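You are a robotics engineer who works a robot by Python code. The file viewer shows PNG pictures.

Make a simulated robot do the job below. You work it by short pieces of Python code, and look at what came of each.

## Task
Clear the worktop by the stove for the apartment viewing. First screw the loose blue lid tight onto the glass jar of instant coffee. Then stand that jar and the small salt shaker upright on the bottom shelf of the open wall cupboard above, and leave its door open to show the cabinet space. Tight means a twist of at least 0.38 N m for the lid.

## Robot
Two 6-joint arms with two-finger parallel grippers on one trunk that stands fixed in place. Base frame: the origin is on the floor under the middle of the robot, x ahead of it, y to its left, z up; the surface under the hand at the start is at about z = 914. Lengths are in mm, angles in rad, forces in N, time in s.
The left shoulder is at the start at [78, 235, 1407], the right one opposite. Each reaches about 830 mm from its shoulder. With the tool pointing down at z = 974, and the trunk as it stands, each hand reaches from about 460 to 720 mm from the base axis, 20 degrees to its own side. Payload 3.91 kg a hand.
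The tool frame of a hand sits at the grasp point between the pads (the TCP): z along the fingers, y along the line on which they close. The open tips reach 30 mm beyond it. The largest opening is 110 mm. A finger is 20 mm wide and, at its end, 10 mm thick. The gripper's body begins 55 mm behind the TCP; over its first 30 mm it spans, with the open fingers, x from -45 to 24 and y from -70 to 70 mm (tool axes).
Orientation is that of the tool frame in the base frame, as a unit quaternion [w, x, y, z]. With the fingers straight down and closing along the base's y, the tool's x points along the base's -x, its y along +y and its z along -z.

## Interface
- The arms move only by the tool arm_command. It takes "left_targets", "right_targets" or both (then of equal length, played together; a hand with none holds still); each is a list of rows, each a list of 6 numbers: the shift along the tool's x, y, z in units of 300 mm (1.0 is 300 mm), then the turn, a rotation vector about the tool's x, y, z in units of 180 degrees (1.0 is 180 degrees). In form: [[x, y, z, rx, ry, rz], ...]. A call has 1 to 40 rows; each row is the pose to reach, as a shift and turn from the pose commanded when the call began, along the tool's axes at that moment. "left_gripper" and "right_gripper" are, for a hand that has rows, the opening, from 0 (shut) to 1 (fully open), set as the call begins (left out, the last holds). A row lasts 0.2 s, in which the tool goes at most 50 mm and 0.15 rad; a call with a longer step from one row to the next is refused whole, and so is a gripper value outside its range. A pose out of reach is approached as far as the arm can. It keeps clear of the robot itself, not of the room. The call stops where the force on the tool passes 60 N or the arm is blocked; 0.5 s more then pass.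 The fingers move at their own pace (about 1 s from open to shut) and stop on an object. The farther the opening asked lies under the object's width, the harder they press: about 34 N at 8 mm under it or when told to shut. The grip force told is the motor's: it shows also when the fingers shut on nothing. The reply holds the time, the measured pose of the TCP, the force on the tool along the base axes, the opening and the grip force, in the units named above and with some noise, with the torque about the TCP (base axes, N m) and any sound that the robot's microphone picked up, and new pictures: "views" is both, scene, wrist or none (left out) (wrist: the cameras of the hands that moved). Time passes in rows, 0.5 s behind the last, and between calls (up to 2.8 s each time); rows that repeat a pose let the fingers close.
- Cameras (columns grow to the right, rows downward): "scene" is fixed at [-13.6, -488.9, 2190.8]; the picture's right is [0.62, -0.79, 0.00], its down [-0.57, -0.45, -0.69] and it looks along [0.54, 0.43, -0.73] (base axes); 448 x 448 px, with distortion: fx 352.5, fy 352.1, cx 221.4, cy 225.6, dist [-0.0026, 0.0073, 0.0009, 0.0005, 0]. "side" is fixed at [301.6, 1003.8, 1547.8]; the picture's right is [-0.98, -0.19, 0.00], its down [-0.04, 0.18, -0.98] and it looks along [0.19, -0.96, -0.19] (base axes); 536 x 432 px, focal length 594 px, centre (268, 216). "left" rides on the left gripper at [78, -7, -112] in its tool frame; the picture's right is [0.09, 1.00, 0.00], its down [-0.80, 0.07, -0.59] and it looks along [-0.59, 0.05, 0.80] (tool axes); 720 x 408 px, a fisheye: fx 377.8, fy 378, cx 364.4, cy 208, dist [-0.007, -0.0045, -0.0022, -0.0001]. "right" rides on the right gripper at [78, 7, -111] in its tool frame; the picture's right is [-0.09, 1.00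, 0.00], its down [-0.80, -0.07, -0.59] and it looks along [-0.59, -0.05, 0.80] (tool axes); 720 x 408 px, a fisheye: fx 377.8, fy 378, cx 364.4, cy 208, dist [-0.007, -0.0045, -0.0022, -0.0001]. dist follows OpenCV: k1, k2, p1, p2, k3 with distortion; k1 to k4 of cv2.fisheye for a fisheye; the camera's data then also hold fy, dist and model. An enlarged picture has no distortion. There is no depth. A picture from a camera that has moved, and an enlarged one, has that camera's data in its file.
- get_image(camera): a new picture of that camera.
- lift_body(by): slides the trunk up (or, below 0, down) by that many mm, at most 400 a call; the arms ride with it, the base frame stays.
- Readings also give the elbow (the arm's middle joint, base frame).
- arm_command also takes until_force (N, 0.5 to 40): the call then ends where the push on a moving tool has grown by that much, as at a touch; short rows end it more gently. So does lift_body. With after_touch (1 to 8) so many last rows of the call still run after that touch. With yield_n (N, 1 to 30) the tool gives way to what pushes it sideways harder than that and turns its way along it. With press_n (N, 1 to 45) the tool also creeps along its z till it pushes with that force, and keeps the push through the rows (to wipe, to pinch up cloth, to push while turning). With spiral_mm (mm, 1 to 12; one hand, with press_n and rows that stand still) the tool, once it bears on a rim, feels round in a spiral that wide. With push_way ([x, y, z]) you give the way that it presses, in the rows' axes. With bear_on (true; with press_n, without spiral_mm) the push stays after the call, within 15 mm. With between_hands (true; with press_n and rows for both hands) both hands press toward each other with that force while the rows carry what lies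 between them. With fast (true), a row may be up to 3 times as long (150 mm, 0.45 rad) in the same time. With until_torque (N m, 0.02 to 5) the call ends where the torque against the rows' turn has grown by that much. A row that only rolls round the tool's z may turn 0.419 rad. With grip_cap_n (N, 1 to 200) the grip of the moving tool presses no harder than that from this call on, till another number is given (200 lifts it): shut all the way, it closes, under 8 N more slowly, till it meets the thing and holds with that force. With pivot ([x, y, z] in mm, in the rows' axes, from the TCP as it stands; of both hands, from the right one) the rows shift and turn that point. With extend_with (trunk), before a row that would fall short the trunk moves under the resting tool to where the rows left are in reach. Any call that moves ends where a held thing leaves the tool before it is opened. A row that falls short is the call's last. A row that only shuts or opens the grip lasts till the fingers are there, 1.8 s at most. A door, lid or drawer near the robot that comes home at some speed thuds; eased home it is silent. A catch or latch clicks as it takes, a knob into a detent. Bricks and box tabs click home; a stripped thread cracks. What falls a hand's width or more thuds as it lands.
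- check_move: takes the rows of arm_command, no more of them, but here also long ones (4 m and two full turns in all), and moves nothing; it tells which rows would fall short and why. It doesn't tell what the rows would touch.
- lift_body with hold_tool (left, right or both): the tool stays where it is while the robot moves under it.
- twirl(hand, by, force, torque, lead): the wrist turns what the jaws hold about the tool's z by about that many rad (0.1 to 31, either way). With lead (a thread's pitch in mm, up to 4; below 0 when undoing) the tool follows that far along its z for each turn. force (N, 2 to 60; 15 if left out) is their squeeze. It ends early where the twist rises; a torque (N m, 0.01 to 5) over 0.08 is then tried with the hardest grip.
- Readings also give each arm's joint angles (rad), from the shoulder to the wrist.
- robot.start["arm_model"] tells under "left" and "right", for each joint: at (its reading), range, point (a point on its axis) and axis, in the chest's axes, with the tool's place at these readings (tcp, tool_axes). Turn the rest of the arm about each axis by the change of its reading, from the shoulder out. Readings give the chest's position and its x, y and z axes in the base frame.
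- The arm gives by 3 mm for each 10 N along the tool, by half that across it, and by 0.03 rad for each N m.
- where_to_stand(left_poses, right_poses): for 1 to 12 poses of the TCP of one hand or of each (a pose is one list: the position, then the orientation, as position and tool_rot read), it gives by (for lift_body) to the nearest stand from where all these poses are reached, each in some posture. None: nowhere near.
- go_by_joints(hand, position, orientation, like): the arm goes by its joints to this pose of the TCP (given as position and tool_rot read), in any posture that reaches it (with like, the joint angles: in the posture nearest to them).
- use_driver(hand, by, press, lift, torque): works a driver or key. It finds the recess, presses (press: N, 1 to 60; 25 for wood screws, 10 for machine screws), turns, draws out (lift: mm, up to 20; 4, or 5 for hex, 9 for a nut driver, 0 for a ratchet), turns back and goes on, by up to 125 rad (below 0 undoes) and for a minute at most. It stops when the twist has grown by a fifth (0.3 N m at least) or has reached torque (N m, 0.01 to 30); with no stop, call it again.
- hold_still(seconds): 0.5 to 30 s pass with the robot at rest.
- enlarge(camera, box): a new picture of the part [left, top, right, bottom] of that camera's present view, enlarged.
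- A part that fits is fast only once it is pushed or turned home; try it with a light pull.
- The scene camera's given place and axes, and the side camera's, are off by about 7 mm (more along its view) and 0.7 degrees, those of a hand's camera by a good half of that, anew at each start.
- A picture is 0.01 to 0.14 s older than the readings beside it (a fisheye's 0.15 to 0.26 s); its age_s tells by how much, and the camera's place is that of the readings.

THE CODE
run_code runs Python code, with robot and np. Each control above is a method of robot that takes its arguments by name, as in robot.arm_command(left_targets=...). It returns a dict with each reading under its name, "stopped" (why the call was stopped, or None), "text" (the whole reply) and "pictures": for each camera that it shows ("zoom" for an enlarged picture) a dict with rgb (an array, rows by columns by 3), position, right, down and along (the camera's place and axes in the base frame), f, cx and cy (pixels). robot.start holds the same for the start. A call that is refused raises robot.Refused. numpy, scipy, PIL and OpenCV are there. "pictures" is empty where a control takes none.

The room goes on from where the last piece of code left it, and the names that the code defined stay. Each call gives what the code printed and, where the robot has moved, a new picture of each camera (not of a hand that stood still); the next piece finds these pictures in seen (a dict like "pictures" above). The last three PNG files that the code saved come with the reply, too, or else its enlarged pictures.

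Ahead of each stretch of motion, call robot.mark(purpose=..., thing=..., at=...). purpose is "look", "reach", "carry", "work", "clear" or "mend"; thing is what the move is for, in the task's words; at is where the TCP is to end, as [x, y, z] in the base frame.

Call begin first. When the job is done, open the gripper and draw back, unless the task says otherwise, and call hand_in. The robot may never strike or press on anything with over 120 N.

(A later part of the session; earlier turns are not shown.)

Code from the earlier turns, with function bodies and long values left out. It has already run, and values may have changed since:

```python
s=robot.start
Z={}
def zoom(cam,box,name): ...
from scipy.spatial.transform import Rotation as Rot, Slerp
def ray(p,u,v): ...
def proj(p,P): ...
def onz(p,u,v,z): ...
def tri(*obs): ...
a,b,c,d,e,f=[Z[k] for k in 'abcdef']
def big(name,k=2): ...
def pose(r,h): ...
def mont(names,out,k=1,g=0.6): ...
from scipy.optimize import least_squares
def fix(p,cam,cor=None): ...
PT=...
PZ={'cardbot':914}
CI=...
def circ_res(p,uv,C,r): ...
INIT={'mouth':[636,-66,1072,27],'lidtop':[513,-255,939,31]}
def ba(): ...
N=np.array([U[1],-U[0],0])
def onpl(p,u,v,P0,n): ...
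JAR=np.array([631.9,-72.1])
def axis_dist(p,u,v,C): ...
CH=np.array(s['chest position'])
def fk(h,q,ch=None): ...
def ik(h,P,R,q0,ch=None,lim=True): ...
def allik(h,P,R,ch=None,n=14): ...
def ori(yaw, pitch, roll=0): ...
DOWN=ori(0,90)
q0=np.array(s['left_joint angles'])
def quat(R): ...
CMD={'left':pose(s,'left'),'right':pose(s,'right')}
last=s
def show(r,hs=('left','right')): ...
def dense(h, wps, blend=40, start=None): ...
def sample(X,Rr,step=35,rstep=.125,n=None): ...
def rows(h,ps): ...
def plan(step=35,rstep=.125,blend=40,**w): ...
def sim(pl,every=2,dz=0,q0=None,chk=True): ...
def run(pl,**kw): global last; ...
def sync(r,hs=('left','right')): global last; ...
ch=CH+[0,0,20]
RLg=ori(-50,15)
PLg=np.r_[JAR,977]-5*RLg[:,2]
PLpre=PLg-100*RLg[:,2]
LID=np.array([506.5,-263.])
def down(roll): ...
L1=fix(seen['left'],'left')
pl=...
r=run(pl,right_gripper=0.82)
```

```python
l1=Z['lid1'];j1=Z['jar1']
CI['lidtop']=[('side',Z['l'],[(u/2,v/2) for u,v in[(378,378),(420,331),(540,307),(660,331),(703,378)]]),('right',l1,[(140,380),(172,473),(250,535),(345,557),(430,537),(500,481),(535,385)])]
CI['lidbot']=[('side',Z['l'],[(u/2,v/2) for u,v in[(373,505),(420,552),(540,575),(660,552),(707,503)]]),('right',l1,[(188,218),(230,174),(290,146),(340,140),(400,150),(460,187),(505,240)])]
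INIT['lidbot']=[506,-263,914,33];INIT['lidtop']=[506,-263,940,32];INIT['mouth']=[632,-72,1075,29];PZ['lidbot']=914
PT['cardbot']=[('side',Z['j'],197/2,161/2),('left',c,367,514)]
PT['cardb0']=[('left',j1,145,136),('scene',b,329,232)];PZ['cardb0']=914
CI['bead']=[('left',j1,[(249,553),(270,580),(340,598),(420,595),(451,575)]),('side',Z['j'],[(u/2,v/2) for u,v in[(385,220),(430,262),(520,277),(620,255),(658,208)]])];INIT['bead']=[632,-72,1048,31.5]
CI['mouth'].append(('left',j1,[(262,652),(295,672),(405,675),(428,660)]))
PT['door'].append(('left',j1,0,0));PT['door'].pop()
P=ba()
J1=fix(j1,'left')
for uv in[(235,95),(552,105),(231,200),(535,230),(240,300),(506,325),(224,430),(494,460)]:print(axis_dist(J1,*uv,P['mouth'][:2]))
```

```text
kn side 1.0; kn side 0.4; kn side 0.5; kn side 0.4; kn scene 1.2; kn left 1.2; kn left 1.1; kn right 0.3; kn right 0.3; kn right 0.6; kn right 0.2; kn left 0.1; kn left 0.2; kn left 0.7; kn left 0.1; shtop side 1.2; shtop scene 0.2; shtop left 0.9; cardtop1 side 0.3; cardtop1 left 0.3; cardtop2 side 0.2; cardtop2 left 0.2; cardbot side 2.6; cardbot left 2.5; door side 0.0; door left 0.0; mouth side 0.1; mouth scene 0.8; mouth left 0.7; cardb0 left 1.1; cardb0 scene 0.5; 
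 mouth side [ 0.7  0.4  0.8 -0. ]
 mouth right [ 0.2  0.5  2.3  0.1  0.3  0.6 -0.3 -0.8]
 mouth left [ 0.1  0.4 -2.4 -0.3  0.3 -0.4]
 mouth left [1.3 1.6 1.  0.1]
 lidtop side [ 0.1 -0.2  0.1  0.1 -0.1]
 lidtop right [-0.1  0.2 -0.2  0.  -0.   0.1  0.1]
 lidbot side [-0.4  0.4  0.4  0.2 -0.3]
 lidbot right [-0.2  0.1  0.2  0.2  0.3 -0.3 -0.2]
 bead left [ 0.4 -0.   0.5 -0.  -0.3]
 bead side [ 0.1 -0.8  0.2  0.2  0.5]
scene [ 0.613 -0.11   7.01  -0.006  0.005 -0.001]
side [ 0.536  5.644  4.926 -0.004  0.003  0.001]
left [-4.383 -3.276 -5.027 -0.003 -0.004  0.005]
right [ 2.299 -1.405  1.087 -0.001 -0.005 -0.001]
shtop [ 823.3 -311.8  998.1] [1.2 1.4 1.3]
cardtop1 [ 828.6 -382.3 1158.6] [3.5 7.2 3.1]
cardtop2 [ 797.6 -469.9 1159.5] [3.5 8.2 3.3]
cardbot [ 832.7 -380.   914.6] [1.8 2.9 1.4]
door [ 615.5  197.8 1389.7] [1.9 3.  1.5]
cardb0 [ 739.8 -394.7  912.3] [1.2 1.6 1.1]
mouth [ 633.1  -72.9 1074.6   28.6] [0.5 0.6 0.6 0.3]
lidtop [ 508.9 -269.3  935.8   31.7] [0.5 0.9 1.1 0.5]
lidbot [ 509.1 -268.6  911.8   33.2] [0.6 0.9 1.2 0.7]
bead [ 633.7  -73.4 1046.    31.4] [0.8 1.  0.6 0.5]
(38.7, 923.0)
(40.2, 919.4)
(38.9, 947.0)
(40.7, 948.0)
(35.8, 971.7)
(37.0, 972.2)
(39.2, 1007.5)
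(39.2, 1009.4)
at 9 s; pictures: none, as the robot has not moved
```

```python
JAR=np.array([633.6,-73.0]);LID=np.array([509.0,-268.8])
PLg=np.r_[JAR,975]-4*RLg[:,2]
for h in('left','right'):CMD[h]=(pose(last,h)[0],CMD[h][1])
pl=plan(step=22,rstep=.13,left=[(PLg,RLg)],right=[(np.r_[LID,975],None),(np.r_[LID,947.5],down(-2.05))])
r=run(pl)
print(PLg,r['left_position'],r['right_position'])
zoom('right',[250,60,470,280],'lid2');zoom('side',[237,326,327,398],'lid2s');zoom('scene',[205,262,265,322],'jar2')
mont(['lid2','lid2s','jar2'],'m1.png')
```

```text
t 10.3 stopped None chest [6.0, -0.9, 1426.0]
left [585.7 -20.9 994.2] z [ 0.619 -0.741 -0.26 ] y [ 0.767  0.641 -0.001] F [-0.4, 0.2, -0.5] M [0.0, 0.0, -0.02] gap 110.1 0.0 q [0.25, -0.201, 0.0, 1.206, 1.124, -0.742, -1.461]
right [ 507.2 -269.   971.3] z [-0.002  0.001 -1.   ] y [-0.988 -0.152  0.001] F [-0.2, 0.5, 0.2] M [0.04, 0.0, 0.01] gap 89.9 0.0 q [0.337, 0.166, 0.0, 1.506, 0.176, -1.831, -1.648]
  > left hand out of reach, approached as far as the arm can: row 3 (row 3: the arm would meet the robot's body; short by 12.0 mm and 0.0 rad)
  > left joints allow a turn about the tool's z of: [1.396, -4.363]
  > right joints allow a turn about the tool's z of: [4.538, -1.222]
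[631.116 -70.04  976.035] [585.7, -20.9, 994.2] [507.2, -269.0, 971.3]
lid2 (720, 720, 3) {'position': array([ 513.7, -348. , 1082.8]), 'right': array([-0.998, -0.064,  0.001]), 'down': array([-0.05 ,  0.801,  0.597]), 'along': array([-0.039,  0.596, -0.802]), 'f': 1134.1, 'cx': 375.3, 'cy': 489.5, 'age_s': 0.249}
lid2s (432, 536, 3) {'position': array([ 301.6, 1003.8, 1547.8]), 'right': array([-0.982, -0.189,  0.   ]), 'down': array([-0.035,  0.182, -0.983]), 'along': array([ 0.186, -0.965, -0.185]), 'f': 3534.4, 'cx': 184.6, 'cy': -653.5, 'age_s': 0.041}
jar2 (448, 448, 3) {'position': array([ -13.6, -488.9, 2190.8]), 'right': array([ 0.619, -0.786,  0.   ]), 'down': array([-0.571, -0.45 , -0.687]), 'along': array([ 0.54 ,  0.425, -0.726]), 'f': 2632.4, 'cx': 122.6, 'cy': -272.3, 'age_s': 0.026}
at 10 s; pictures: scene, right, left, side, lid2s.png, jar2.png, m1.png
```

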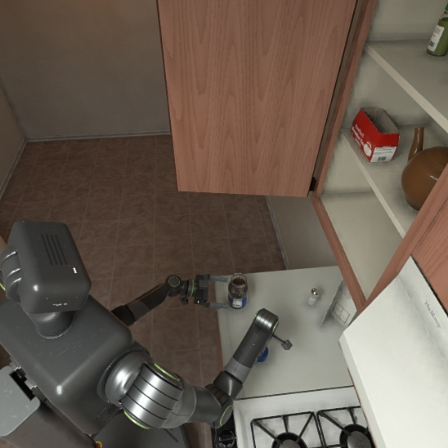

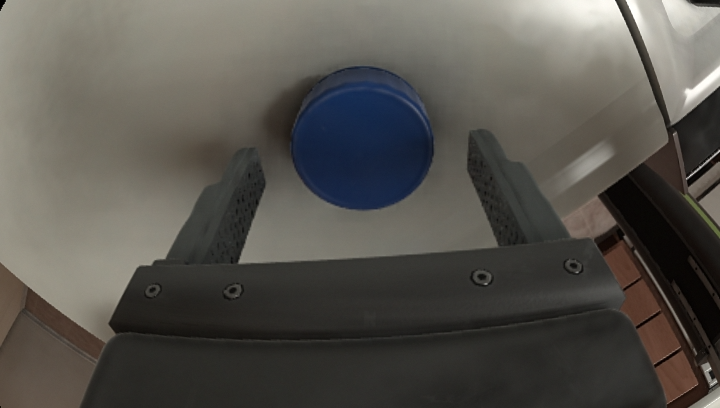

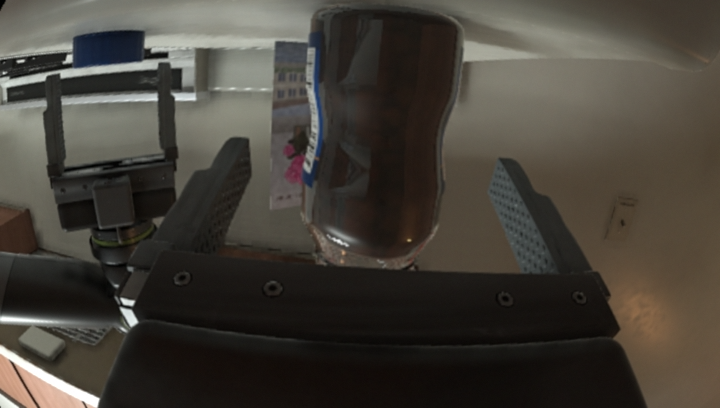

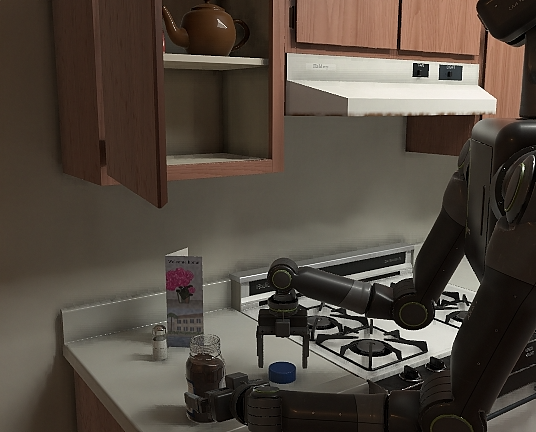

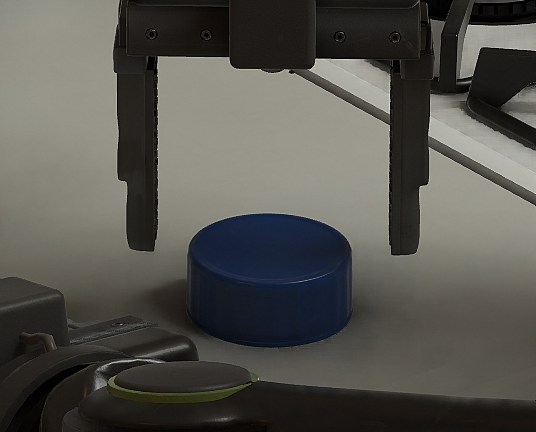

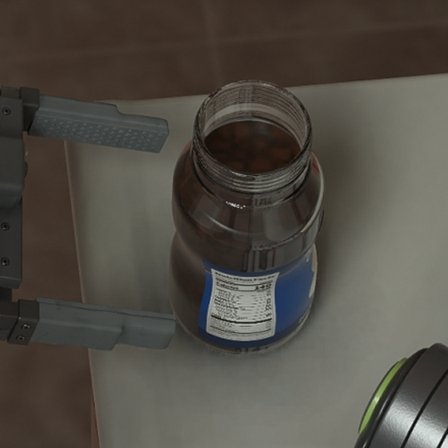

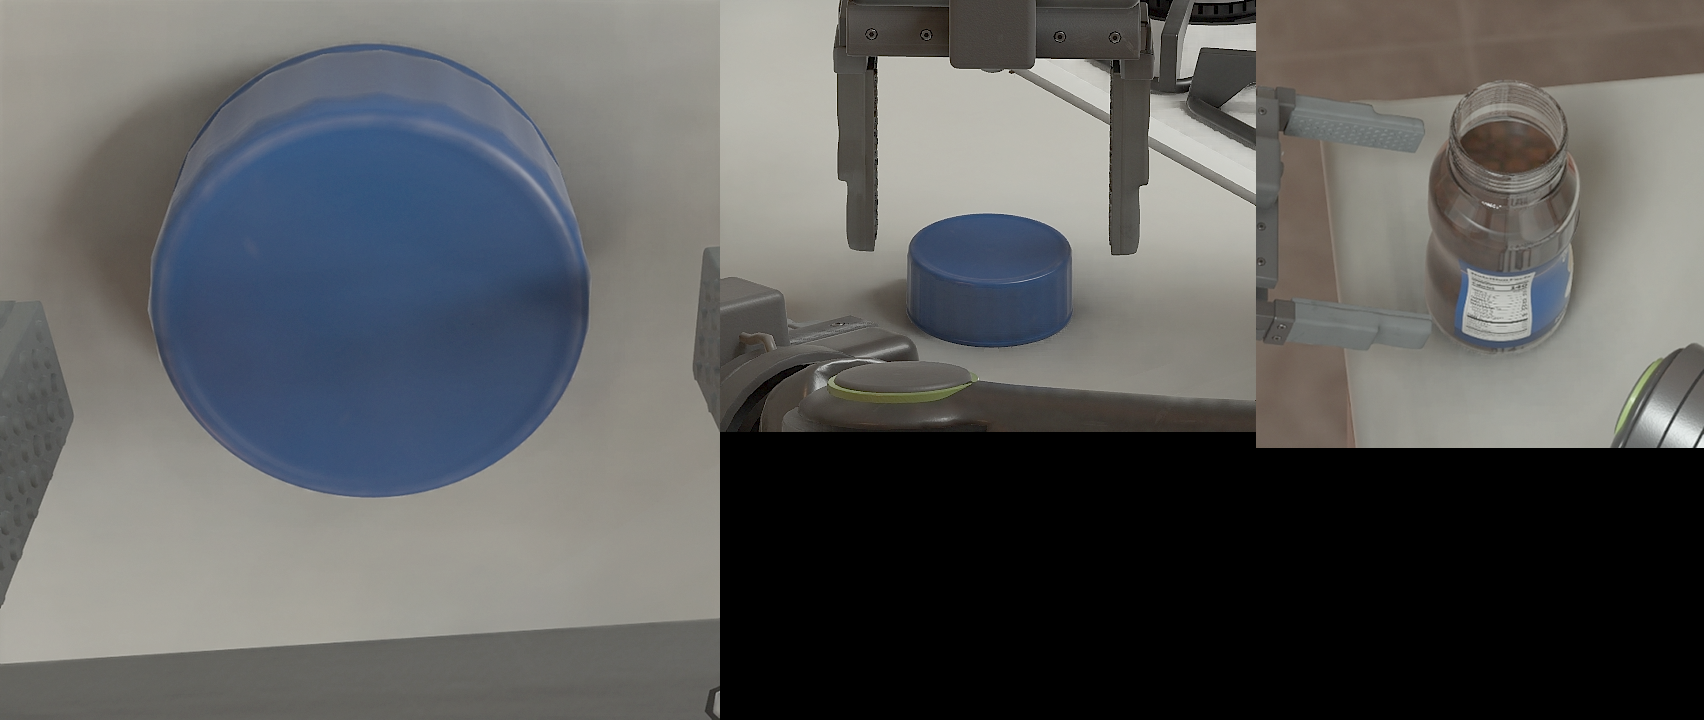

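```python
for yaw,pit in((-54,15),(-57,15),(-60,15),(-63,15),(-66,15),(-63,20)):
    R_=ori(yaw,pit);P_=np.r_[JAR,975]-4*R_[:,2]
    pl=plan(step=20,rstep=.1,left=[(P_,R_)])
    print(yaw,pit);sim(pl,every=9)
L2=fix(Z['lid2'],'right')
def fitc(p,uv,z=None,r=None,x0=(509,-269,936,32)):
    def f_(x):
        return np.r_[circ_res(p,uv,x[:3],x[3]),[] if z is None else (x[2]-z)*5,[] if r is None else (x[3]-r)*20]
    so=least_squares(f_,np.array(x0,float));return so.x.round(2),so.fun.round(2)
print(fitc(L2,[(152,310),(190,410),(270,474),(375,497),(480,471),(555,402),(589,300)],z=936))
```

```text
-54 15
left 0 [592. -28. 992.] [ 0.28 -0.2   0.    1.16  1.14 -0.73 -1.48] el [ 192.  157. 1101.] wr [ 473.  111. 1043.] 0.0
left 4 [631. -70. 976.] [ 0.51 -0.2   0.    0.76  1.39 -0.65 -1.74] el [ 260.  149. 1134.] wr [ 520.   76. 1027.] 0.0
left hand would fall short: row 1, 2, 3, 4, 5 (row 1: the arm would meet the robot's body; short by 10.0 mm and 0.017 rad; another posture of the arm reaches the last pose; with extend_with the robot looks for a place from which the rows are in reach)
-57 15
left 0 [592. -28. 992.] [ 0.28 -0.2   0.    1.15  1.14 -0.74 -1.48] el [ 193.  158. 1101.] wr [ 474.  112. 1043.] 0.0
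left 4 [631. -70. 976.] [ 0.54 -0.18  0.    0.72  1.41 -0.7  -1.77] el [ 270.  153. 1138.] wr [ 528.   81. 1027.] 0.0
left hand would fall short: row 1, 2, 3, 4, 5 (row 1: the arm would meet the robot's body; short by 10.0 mm and 0.017 rad; another posture of the arm reaches the last pose; with extend_with the robot looks for a place from which the rows are in reach)
-60 15
left 0 [592. -28. 992.] [ 0.29 -0.2   0.    1.15  1.15 -0.74 -1.48] el [ 194.  159. 1102.] wr [ 475.  113. 1043.] 0.0
left 4 [632. -70. 976.] [ 0.57 -0.17  0.    0.67  1.44 -0.75 -1.8 ] el [ 280.  157. 1144.] wr [ 537.   86. 1027.] 0.0
every row is in reach
-63 15
left 0 [592. -28. 992.] [ 0.29 -0.19  0.    1.15  1.15 -0.75 -1.49] el [ 195.  160. 1102.] wr [ 476.  114. 1043.] 0.0
left 4 [632. -70. 976.] [ 0.61 -0.15  0.    0.6   1.47 -0.8  -1.84] el [ 292.  161. 1151.] wr [ 545.   91. 1027.] 0.0
every row is in reach
-66 15
left 0 [592. -28. 992.] [ 0.29 -0.19  0.    1.14  1.16 -0.76 -1.49] el [ 196.  161. 1102.] wr [ 477.  115. 1043.] 0.0
left 4 [632. -69. 976.] [ 0.66 -0.14  0.    0.53  1.51 -0.85 -1.89] el [ 305.  163. 1161.] wr [ 554.   95. 1027.] 0.0
every row is in reach
-63 20
left 0 [592. -28. 992.] [ 0.29 -0.2   0.    1.15  1.13 -0.75 -1.47] el [ 195.  159. 1102.] wr [ 476.  113. 1045.] 0.0
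left 4 [632. -70. 976.] [ 0.59 -0.16  0.    0.69  1.27 -0.8  -1.65] el [ 286.  158. 1148.] wr [ 548.   87. 1043.] 0.0
every row is in reach
(array([ 507.97, -270.35,  936.  ,   31.19]), array([ 0.01, -0.05, -0.02,  0.11,  0.12, -0.27,  0.12,  0.  ]))
at 10 s; pictures: scene, side
```

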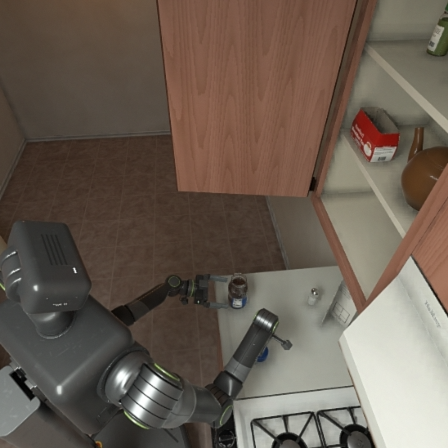

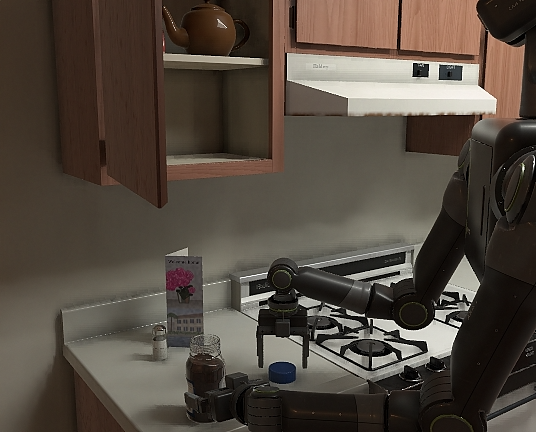

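```python
RLg=ori(-62,16);PLg=np.r_[JAR,975]-4*RLg[:,2];LID=np.array([508.6,-269.5])
pl=plan(step=20,rstep=.12,left=[(PLg,RLg)],right=[(np.r_[LID,947.5],down(-2.1))])
t=robot.check_move(**{h+'_targets':rows(h,ps) for h,ps in pl.items()})['text'];print(t)
if 'every row' in t:
    r=run(pl)
    if np.linalg.norm(pose(r,'left')[0]-PLg)<4 and not r['stopped']:
        r=run({h:[CMD[h]] for h in('left','right')},left_gripper=0,right_gripper=0)
print(PLg)
zoom('right',[250,80,470,300],'lid3');zoom('side',[170,310,310,422],'lid3s');zoom('scene',[205,262,265,322],'jar3')
mont(['lid3','lid3s','jar3'],'m1.png')
```

```text
every row is in reach
t 12.5 stopped None chest [6.2, -1.3, 1426.4]
left [632.9 -68.8 975.4] z [ 0.448 -0.851 -0.272] y [0.885 0.465 0.003] F [-0.6, -0.2, 0.0] M [-0.02, -0.04, -0.01] gap 110.1 0.0 q [0.6, -0.155, 0.0, 0.634, 1.438, -0.787, -1.808]
right [ 509.7 -271.3  947.8] z [-0.002  0.001 -1.   ] y [-0.868 -0.496  0.001] F [0.2, -0.8, -0.2] M [0.0, 0.03, -0.05] gap 89.9 0.0 q [0.33, 0.157, 0.0, 1.435, 0.164, -1.754, -2.03]
  > left joints allow a turn about the tool's z of: [1.047, -4.712]
  > right joints allow a turn about the tool's z of: [4.887, -0.873]
t 14.0 stopped None chest [6.5, -1.3, 1426.3]
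left [632.8 -69.  975.6] z [ 0.449 -0.85  -0.276] y [0.884 0.467 0.002] F [0.2, 0.0, -0.9] M [-0.01, -0.04, 0.04] gap 74.0 33.5 q [0.597, -0.155, 0.0, 0.644, 1.424, -0.787, -1.792]
right [ 509.6 -271.   947.9] z [-0.001 -0.002 -1.   ] y [-0.867 -0.498  0.002] F [-0.2, -0.5, -0.2] M [0.0, -0.04, 0.0] gap 64.5 34.4 q [0.328, 0.154, 0.0, 1.44, 0.159, -1.754, -2.03]
  > left joints allow a turn about the tool's z of: [1.047, -4.712]
  > right joints allow a turn about the tool's z of: [4.887, -0.873]
[631.795 -69.605 976.103]
lid3 (720, 720, 3) {'position': array([ 542.9, -340. , 1058.9]), 'right': array([-0.907, -0.42 ,  0.002]), 'down': array([-0.338,  0.732,  0.592]), 'along': array([-0.25 ,  0.536, -0.806]), 'f': 1151.1, 'cx': 375.3, 'cy': 421.8, 'age_s': 0.243}
lid3s (432, 536, 3) {'position': array([ 301.6, 1003.8, 1547.8]), 'right': array([-0.982, -0.189,  0.   ]), 'down': array([-0.035,  0.182, -0.983]), 'along': array([ 0.186, -0.965, -0.185]), 'f': 2272.1, 'cx': 375.2, 'cy': -358.3, 'age_s': 0.035}
jar3 (448, 448, 3) {'position': array([ -13.6, -488.9, 2190.8]), 'right': array([ 0.619, -0.786,  0.   ]), 'down': array([-0.571, -0.45 , -0.687]), 'along': array([ 0.54 ,  0.425, -0.726]), 'f': 2632.4, 'cx': 122.6, 'cy': -272.3, 'age_s': 0.054}
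at 14 s; pictures: scene, right, left, side, lid3s.png, jar3.png, m1.png
```

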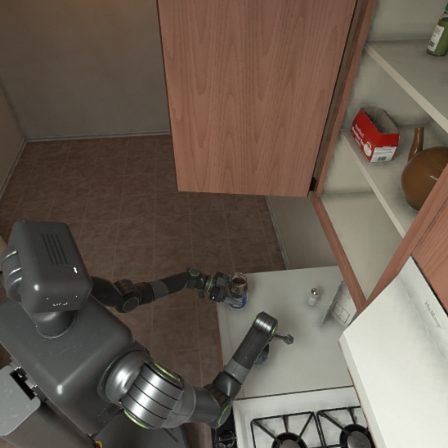

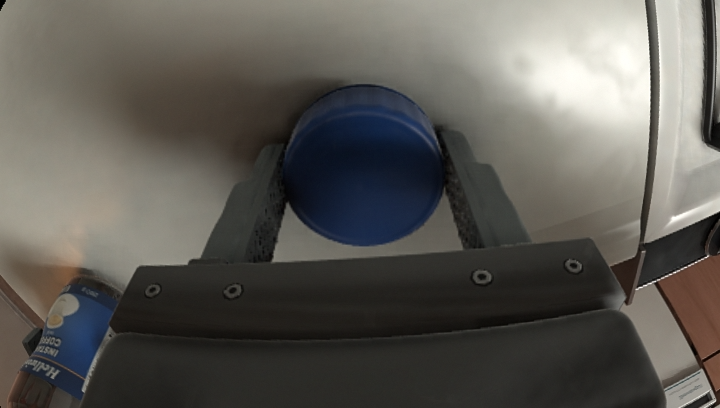

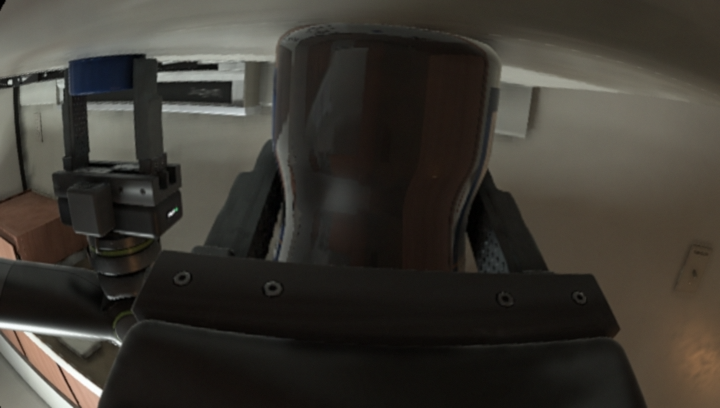

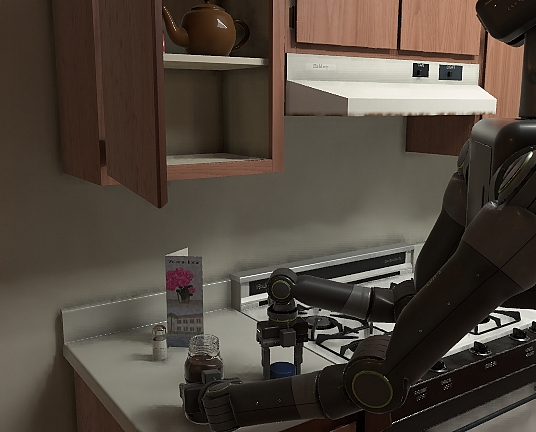

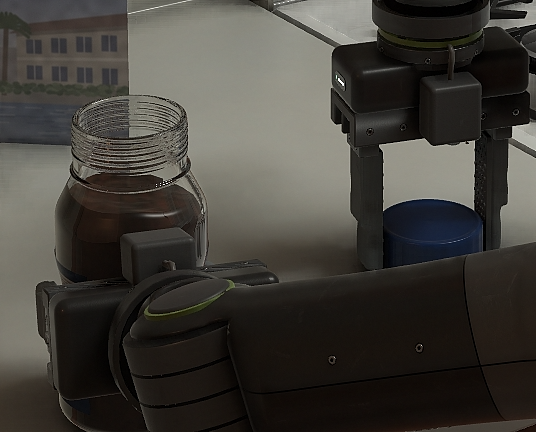

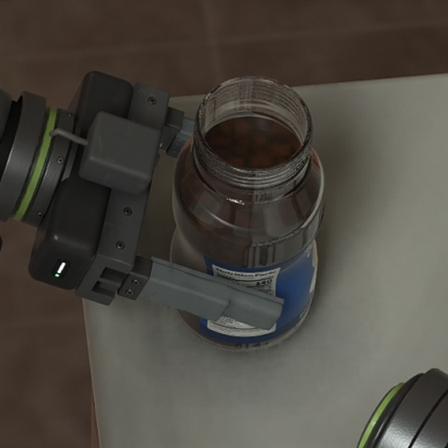

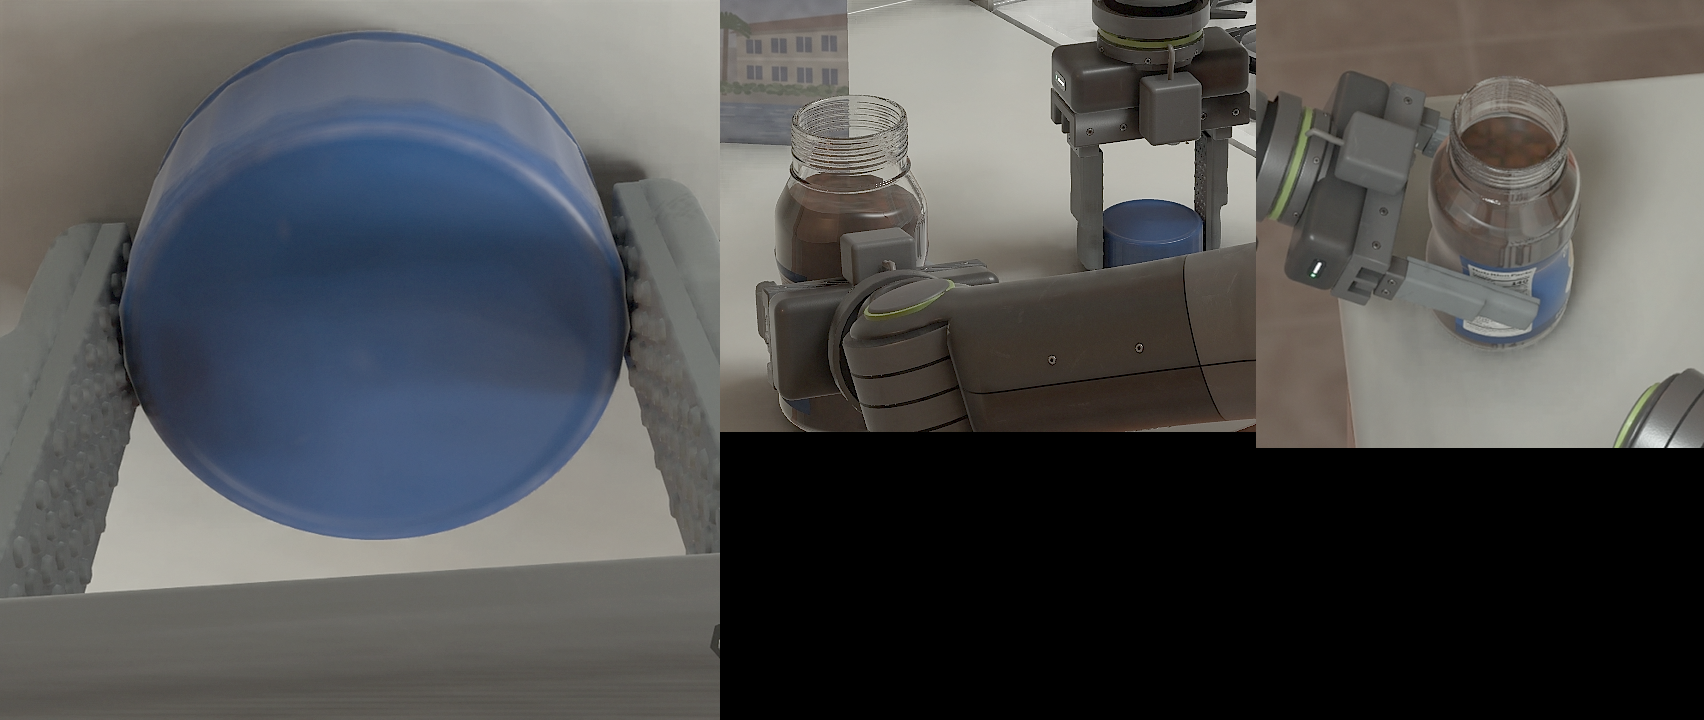

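```python
L3=fix(Z['lid3'],'right');Pr,Rr_=pose(last,'right')
ct,e_=fitc(L3,[(124,340),(160,444),(250,514),(375,540),(490,511),(580,435),(629,320)],z=936.5);print(ct,e_,Rr_.T@(ct[:3]-Pr))
cb,e_=fitc(L3,[(165,155),(220,86),(290,44),(360,30),(440,42),(520,87),(580,152)],z=912.5);print(cb,e_,Rr_.T@(cb[:3]-Pr))
m2=fitc(fix(Z['jar2'],'scene'),[(195,125),(213,93),(252,80),(292,94),(310,128),(293,161),(252,174),(212,158)],z=1074.6,x0=(633,-73,1075,29))[0]
m3=fitc(fix(Z['jar3'],'scene'),[(196,121),(214,89),(253,76),(293,90),(311,124),(294,157),(253,170),(213,154)],z=1074.6,x0=(633,-73,1075,29))[0]
print(m2,m3)
JAR=np.array([634.8,-72.0])
robot.mark(purpose='carry',thing='blue lid',at=[*JAR.tolist(),1100])
pl=plan(step=35,rstep=.13,blend=50,right=[(np.array([516,-267,995]),None),(np.array([640,-175,1121]),None),(np.r_[JAR,1119],down(-3.1))])
sim(pl)
t=robot.check_move(right_targets=rows('right',pl['right']))['text']
if 'every row' in t:
    r=run(pl)
    zoom('right',[250,40,470,260],'lid4');zoom('side',[160,300,250,372],'lid4s');zoom('scene',[205,252,265,312],'jar4')
    mont(['lid4','lid4s','jar4'],'m1.png')
```

```text
[ 509.2  -270.45  936.5    31.17] [-0.47  0.33  0.34  0.27 -0.26 -0.77  0.6   0.  ] [-0.688  0.054 11.399]
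[ 509.41 -270.74  912.5    31.54] [-0.05 -0.15  0.19  0.28 -0.06 -0.51  0.31  0.  ] [-0.356 -0.026 35.4  ]
[ 634.17  -71.89 1074.6    28.68] [ 636.45  -70.85 1074.6    28.73]
right 0 [ 511. -269.  963.] [ 0.34  0.16  0.    1.47  0.17 -1.81 -2.08] el [ 222. -286. 1108.] wr [ 508. -269. 1156.] 0.0
right 2 [ 537. -251. 1016.] [ 0.45  0.15  0.    1.5   0.17 -1.94 -2.23] el [ 258. -278. 1124.] wr [ 534. -252. 1209.] 0.0
right 4 [ 577. -222. 1057.] [ 0.6   0.11  0.    1.4   0.14 -1.98 -2.38] el [ 303. -257. 1151.] wr [ 574. -222. 1249.] 0.0
right 6 [ 616. -192. 1097.] [ 0.76  0.08  0.    1.26  0.14 -2.   -2.52] el [ 345. -237. 1188.] wr [ 613. -192. 1290.] 0.0
right 8 [ 638. -139. 1120.] [ 0.88 -0.01  0.    1.13  0.09 -1.98 -2.68] el [ 368. -201. 1216.] wr [ 635. -139. 1312.] 0.0
right 10 [ 635.  -83. 1119.] [ 0.92 -0.11  0.    1.07  0.03 -1.94 -2.78] el [ 367. -163. 1225.] wr [ 633.  -83. 1312.] 0.0
right 11 [ 635.  -72. 1119.] [ 0.93 -0.13  0.    1.05  0.02 -1.93 -2.79] el [ 367. -156. 1227.] wr [ 632.  -72. 1312.] 0.0
every row is in reach
t 17.4 stopped None chest [6.9, -1.3, 1425.4]
right [ 634.4  -72.5 1118.2] z [ 0.     0.002 -1.   ] y [-0.048 -0.999 -0.002] F [-0.8, 0.6, -0.3] M [0.02, -0.03, 0.02] gap 64.5 34.0 q [0.913, -0.127, 0.0, 1.072, 0.01, -1.941, -2.794]
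  > right joints allow a turn about the tool's z of: [5.76, -0.175]
lid4 (720, 720, 3) {'position': array([ 712.2,  -83. , 1228.9]), 'right': array([-0.135, -0.991,  0.   ]), 'down': array([-0.797,  0.109,  0.594]), 'along': array([-0.589,  0.08 , -0.804]), 'f': 1114.5, 'cx': 375.3, 'cy': 555.5, 'age_s': 0.248}
lid4s (432, 536, 3) {'position': array([ 301.6, 1003.8, 1547.8]), 'right': array([-0.982, -0.189,  0.   ]), 'down': array([-0.035,  0.182, -0.983]), 'along': array([ 0.186, -0.965, -0.185]), 'f': 3534.4, 'cx': 643.2, 'cy': -498.7, 'age_s': 0.04}
jar4 (448, 448, 3) {'position': array([ -13.6, -488.9, 2190.8]), 'right': array([ 0.619, -0.786,  0.   ]), 'down': array([-0.571, -0.45 , -0.687]), 'along': array([ 0.54 ,  0.425, -0.726]), 'f': 2628.9, 'cx': 122.7, 'cy': -197.0, 'age_s': 0.025}
at 17 s; pictures: scene, right, side, lid4s.png, jar4.png, m1.png
```

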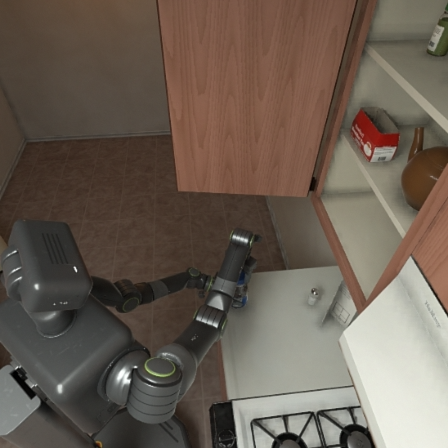

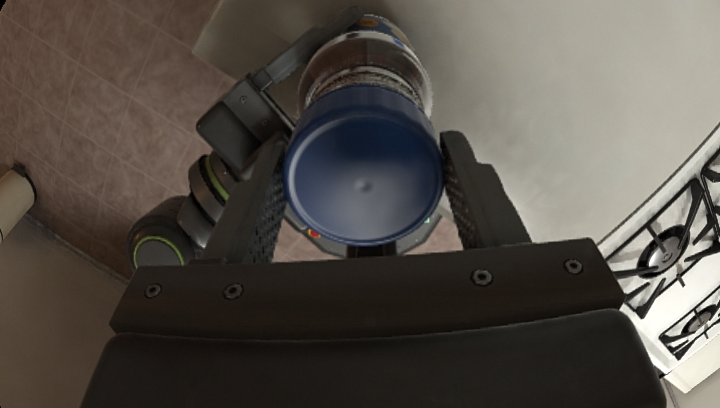

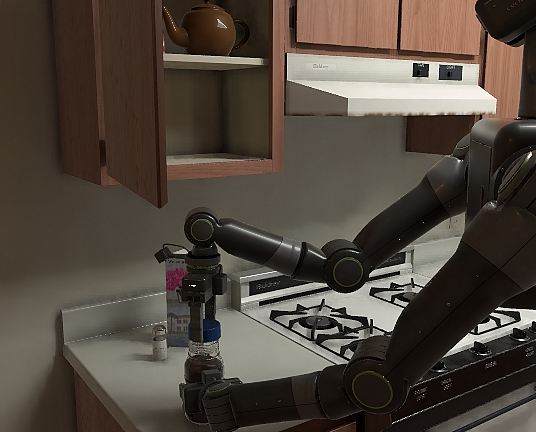

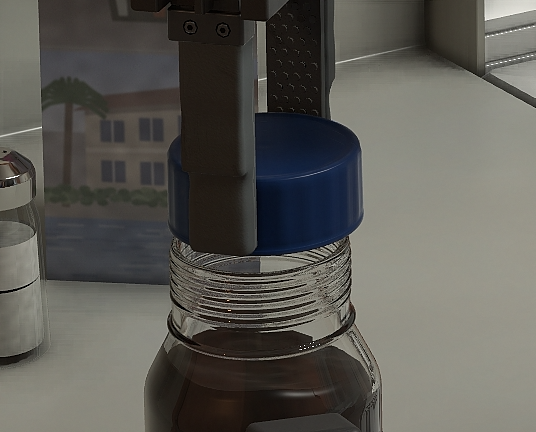

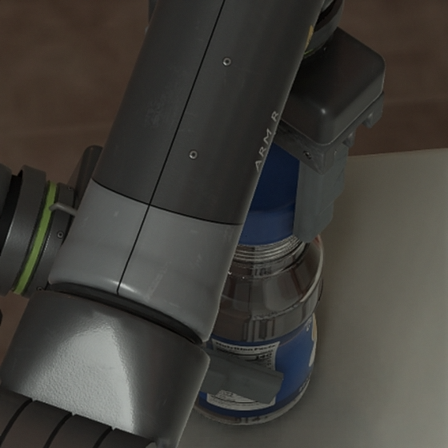

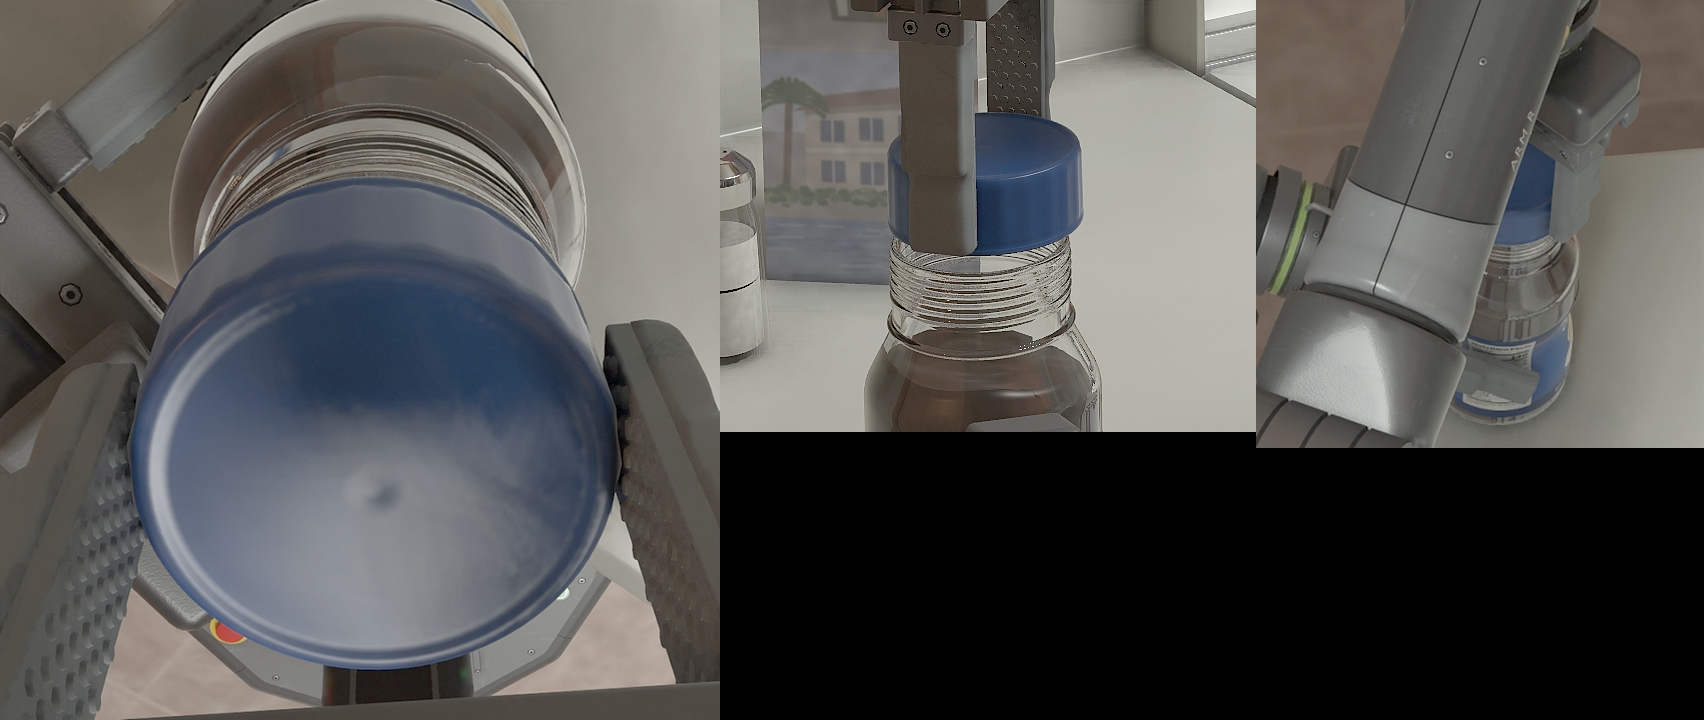

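```python
L4=fix(Z['lid4'],'right');S4=fix(Z['lid4s'],'side');Pr,Rr_=pose(last,'right')
print(fitc(L4,[(169,225),(180,150),(205,98),(587,205),(575,140),(545,82)],z=1020,r=39.5,x0=(635,-72,1020,40)))
print(fitc(L4,[(168,303),(230,230),(290,192),(360,178),(440,190),(520,235),(575,292)],z=Pr[2]-35.4,r=31.6,x0=(635,-72,1082,32)))
print(fitc(L4,[(205,222),(260,150),(320,121),(370,115),(430,124),(500,164),(540,212)],z=1047,r=31.4,x0=(635,-72,1047,32)))
for C in([634.4,-72.5],[636,-72],[636,-71],[636.3,-73]):
    C=np.array(C);print(C,axis_dist(L4,169,225,C),axis_dist(L4,587,205,C),axis_dist(S4,167,320,C),axis_dist(S4,356,315,C),axis_dist(S4,169,220,C),axis_dist(S4,363.5,215,C))
```

```text
(array([ 636.47,  -74.45, 1020.  ,   39.5 ]), array([ 0.34, -0.15, -0.19, -0.13, -0.08,  0.31,  0.  ,  0.01]))
(array([ 635.19,  -73.6 , 1082.8 ,   31.6 ]), array([ 0.25, -0.34,  0.22,  0.21, -0.15, -0.48,  0.52,  0.01,  0.01]))
(array([ 633.92,  -73.29, 1047.  ,   31.4 ]), array([-0.14,  0.2 ,  0.15, -0.07, -0.15, -0.19,  0.23,  0.  ,  0.  ]))
[634.4 -72.5] (35.4, 1055.8) (39.4, 1052.4) (33.3, 1048.0) (29.9, 1046.5) (31.7, 1083.4) (32.9, 1082.2)
[636 -72] (34.0, 1058.2) (39.3, 1056.7) (31.6, 1048.0) (31.5, 1046.5) (30.1, 1083.4) (34.6, 1082.2)
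[636 -71] (33.2, 1056.8) (40.2, 1057.6) (31.3, 1048.4) (31.8, 1047.0) (29.7, 1083.8) (34.9, 1082.6)
[636.3 -73. ] (34.7, 1060.2) (38.2, 1056.5) (31.7, 1047.5) (31.6, 1046.1) (30.1, 1083.0) (34.6, 1081.8)
at 17 s; pictures: none, as the robot has not moved
```

```python
P0,R0=CMD['right']
ps=[(P0+[1.9,-.2,-3],R0)]+[(P0+[1.9,-.2,-dz],R0) for dz in np.arange(6,33,2.5)]
r=run({'right':ps},until_force=5);show(r,('left',))
zoom('right',[250,40,470,260],'lid5');zoom('side',[160,300,250,372],'lid5s')
mont(['lid5','lid5s'],'m1.png')
```

```text
t 19.1 stopped stopped in row 6 (right hand): the force on the tool changed by as much as was asked; the commanded pose now lies on the row's line, as far along as the tool got chest [6.8, -1.2, 1425.4]
right [ 638.6  -73.  1111.1] z [ 0.002 -0.    -1.   ] y [-0.048 -0.999 -0.   ] F [0.1, -0.1, 0.8] M [0.03, -0.01, -0.03] gap 64.5 33.9 q [0.916, -0.124, 0.0, 1.04, 0.014, -1.911, -2.796]
  > right joints allow a turn about the tool's z of: [5.76, -0.175]
  > stopped in row 6 (right hand): the force on the tool changed by as much as was asked; the commanded pose now lies on the row's line, as far along as the tool got
t 19.1 stopped stopped in row 6 (right hand): the force on the tool changed by as much as was asked; the commanded pose now lies on the row's line, as far along as the tool got chest [6.8, -1.2, 1425.4]
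left [632.9 -68.7 975.6] z [ 0.449 -0.85  -0.277] y [0.885 0.467 0.001] F [-0.4, -0.9, 0.3] M [0.03, 0.0, -0.03] gap 74.0 34.0 q [0.595, -0.157, 0.0, 0.649, 1.419, -0.787, -1.787]
  > right joints allow a turn about the tool's z of: [5.76, -0.175]
  > stopped in row 6 (right hand): the force on the tool changed by as much as was asked; the commanded pose now lies on the row's line, as far along as the tool got
lid5 (720, 720, 3) {'position': array([ 715.8,  -85.1, 1221.7]), 'right': array([-0.136, -0.991, -0.   ]), 'down': array([-0.798,  0.109,  0.592]), 'along': array([-0.587,  0.081, -0.806]), 'f': 1114.5, 'cx': 375.3, 'cy': 555.5, 'age_s': 0.244}
lid5s (432, 536, 3) {'position': array([ 301.6, 1003.8, 1547.8]), 'right': array([-0.982, -0.189,  0.   ]), 'down': array([-0.035,  0.182, -0.983]), 'along': array([ 0.186, -0.965, -0.185]), 'f': 3534.4, 'cx': 643.2, 'cy': -498.7, 'age_s': 0.036}
at 19 s; pictures: scene, right, side, lid5.png, lid5s.png, m1.png
```

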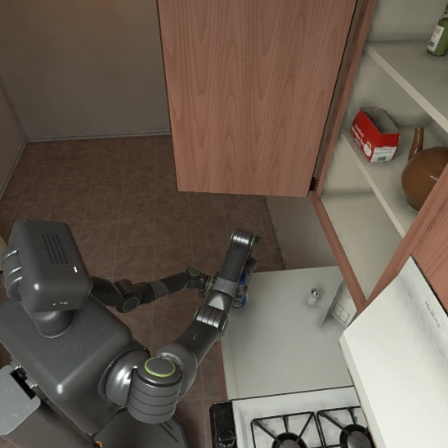

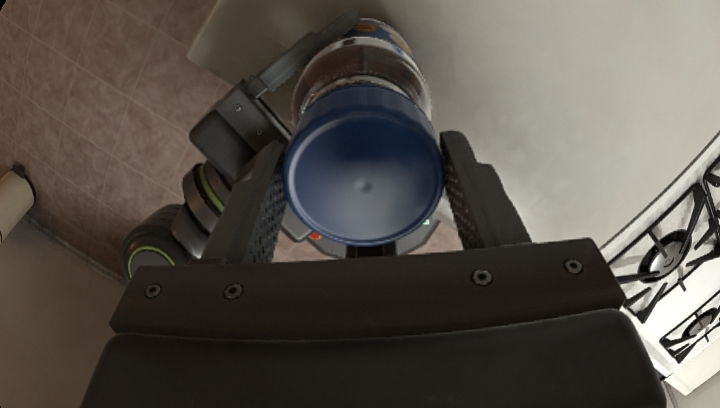

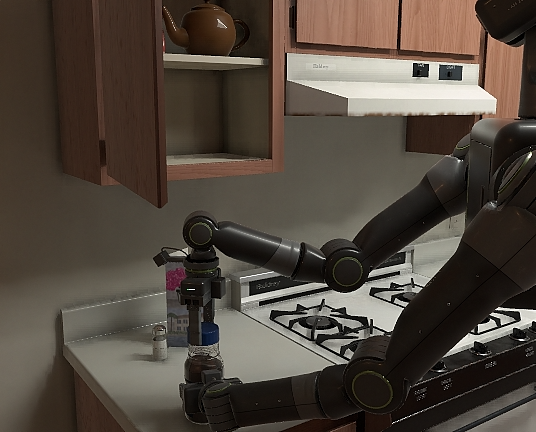

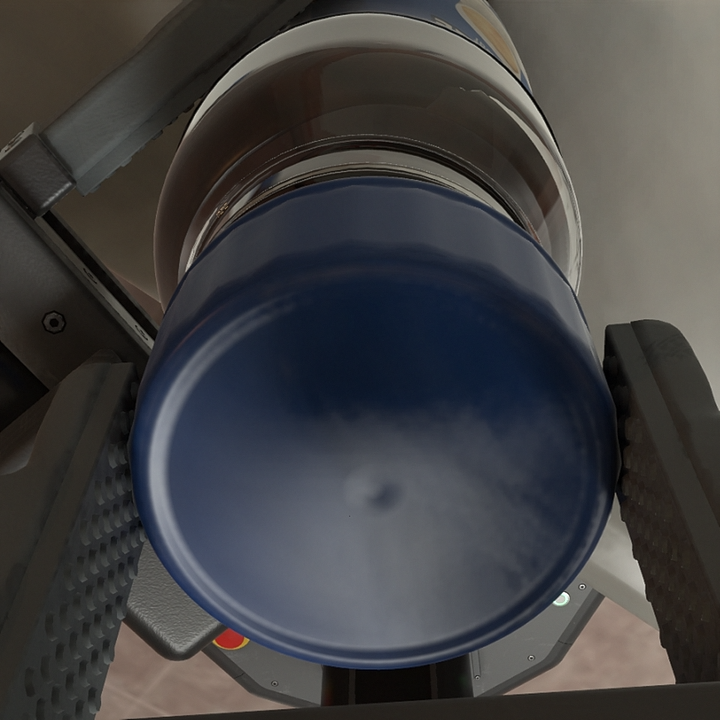

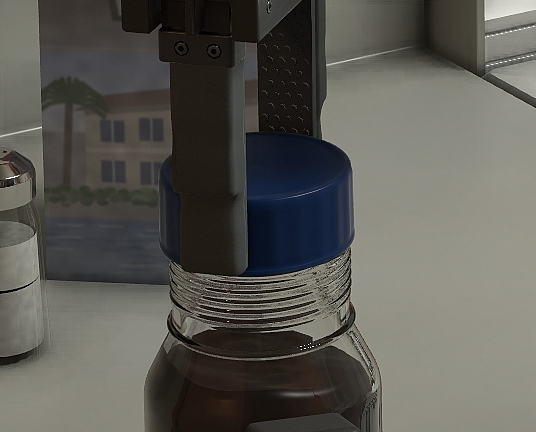

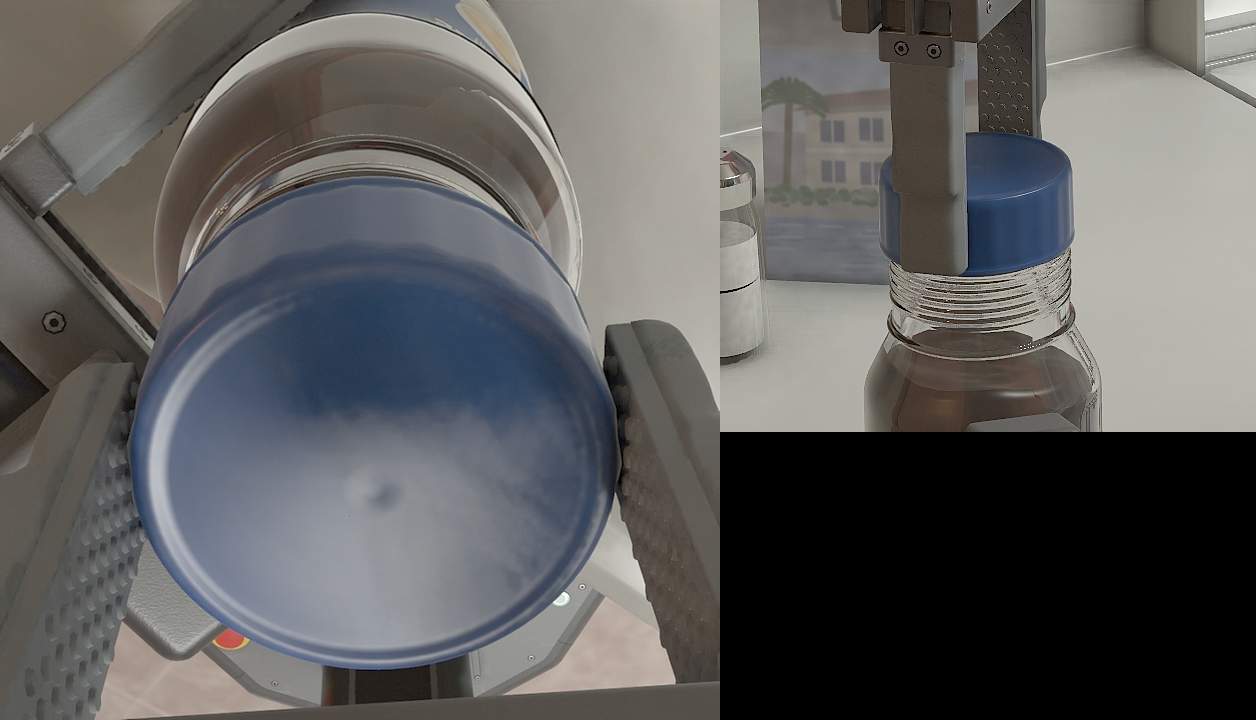

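```python
robot.mark(purpose='work',thing='blue lid',at=[637,-72.4,1095])
P0,R0=CMD['right']
ps=[(P0+np.array([-1.4,.6,0])*k,R0) for k in(.5,1,1,1,1,1,1)]
r=run({'right':ps},press_n=6);show(r,('left',))
def look2():
    for cam,box,n in(('right',[250,40,470,260],'w'),('side',[160,300,250,372],'sd')):
        Z[n]=robot.enlarge(camera=cam,box=box)['pictures']['zoom']
    mont(['w','sd'],'m1.png')
look2()
```

```text
t 20.7 stopped None chest [6.6, -0.5, 1427.1]
right [ 637.3  -71.7 1110.2] z [ 0.002  0.002 -1.   ] y [-0.048 -0.999 -0.002] F [1.0, -0.3, 5.4] M [0.07, 0.09, -0.02] gap 64.5 33.9 q [0.913, -0.124, 0.0, 1.042, 0.016, -1.911, -2.796]
  > right joints allow a turn about the tool's z of: [5.76, -0.175]
t 20.7 stopped None chest [6.6, -0.5, 1427.1]
left [632.6 -68.5 975.8] z [ 0.451 -0.849 -0.277] y [0.884 0.468 0.004] F [1.4, -1.1, -0.4] M [-0.04, -0.07, -0.03] gap 74.0 33.5 q [0.595, -0.157, 0.0, 0.646, 1.422, -0.787, -1.794]
  > right joints allow a turn about the tool's z of: [5.76, -0.175]
at 21 s; pictures: scene, side, m1.png
```

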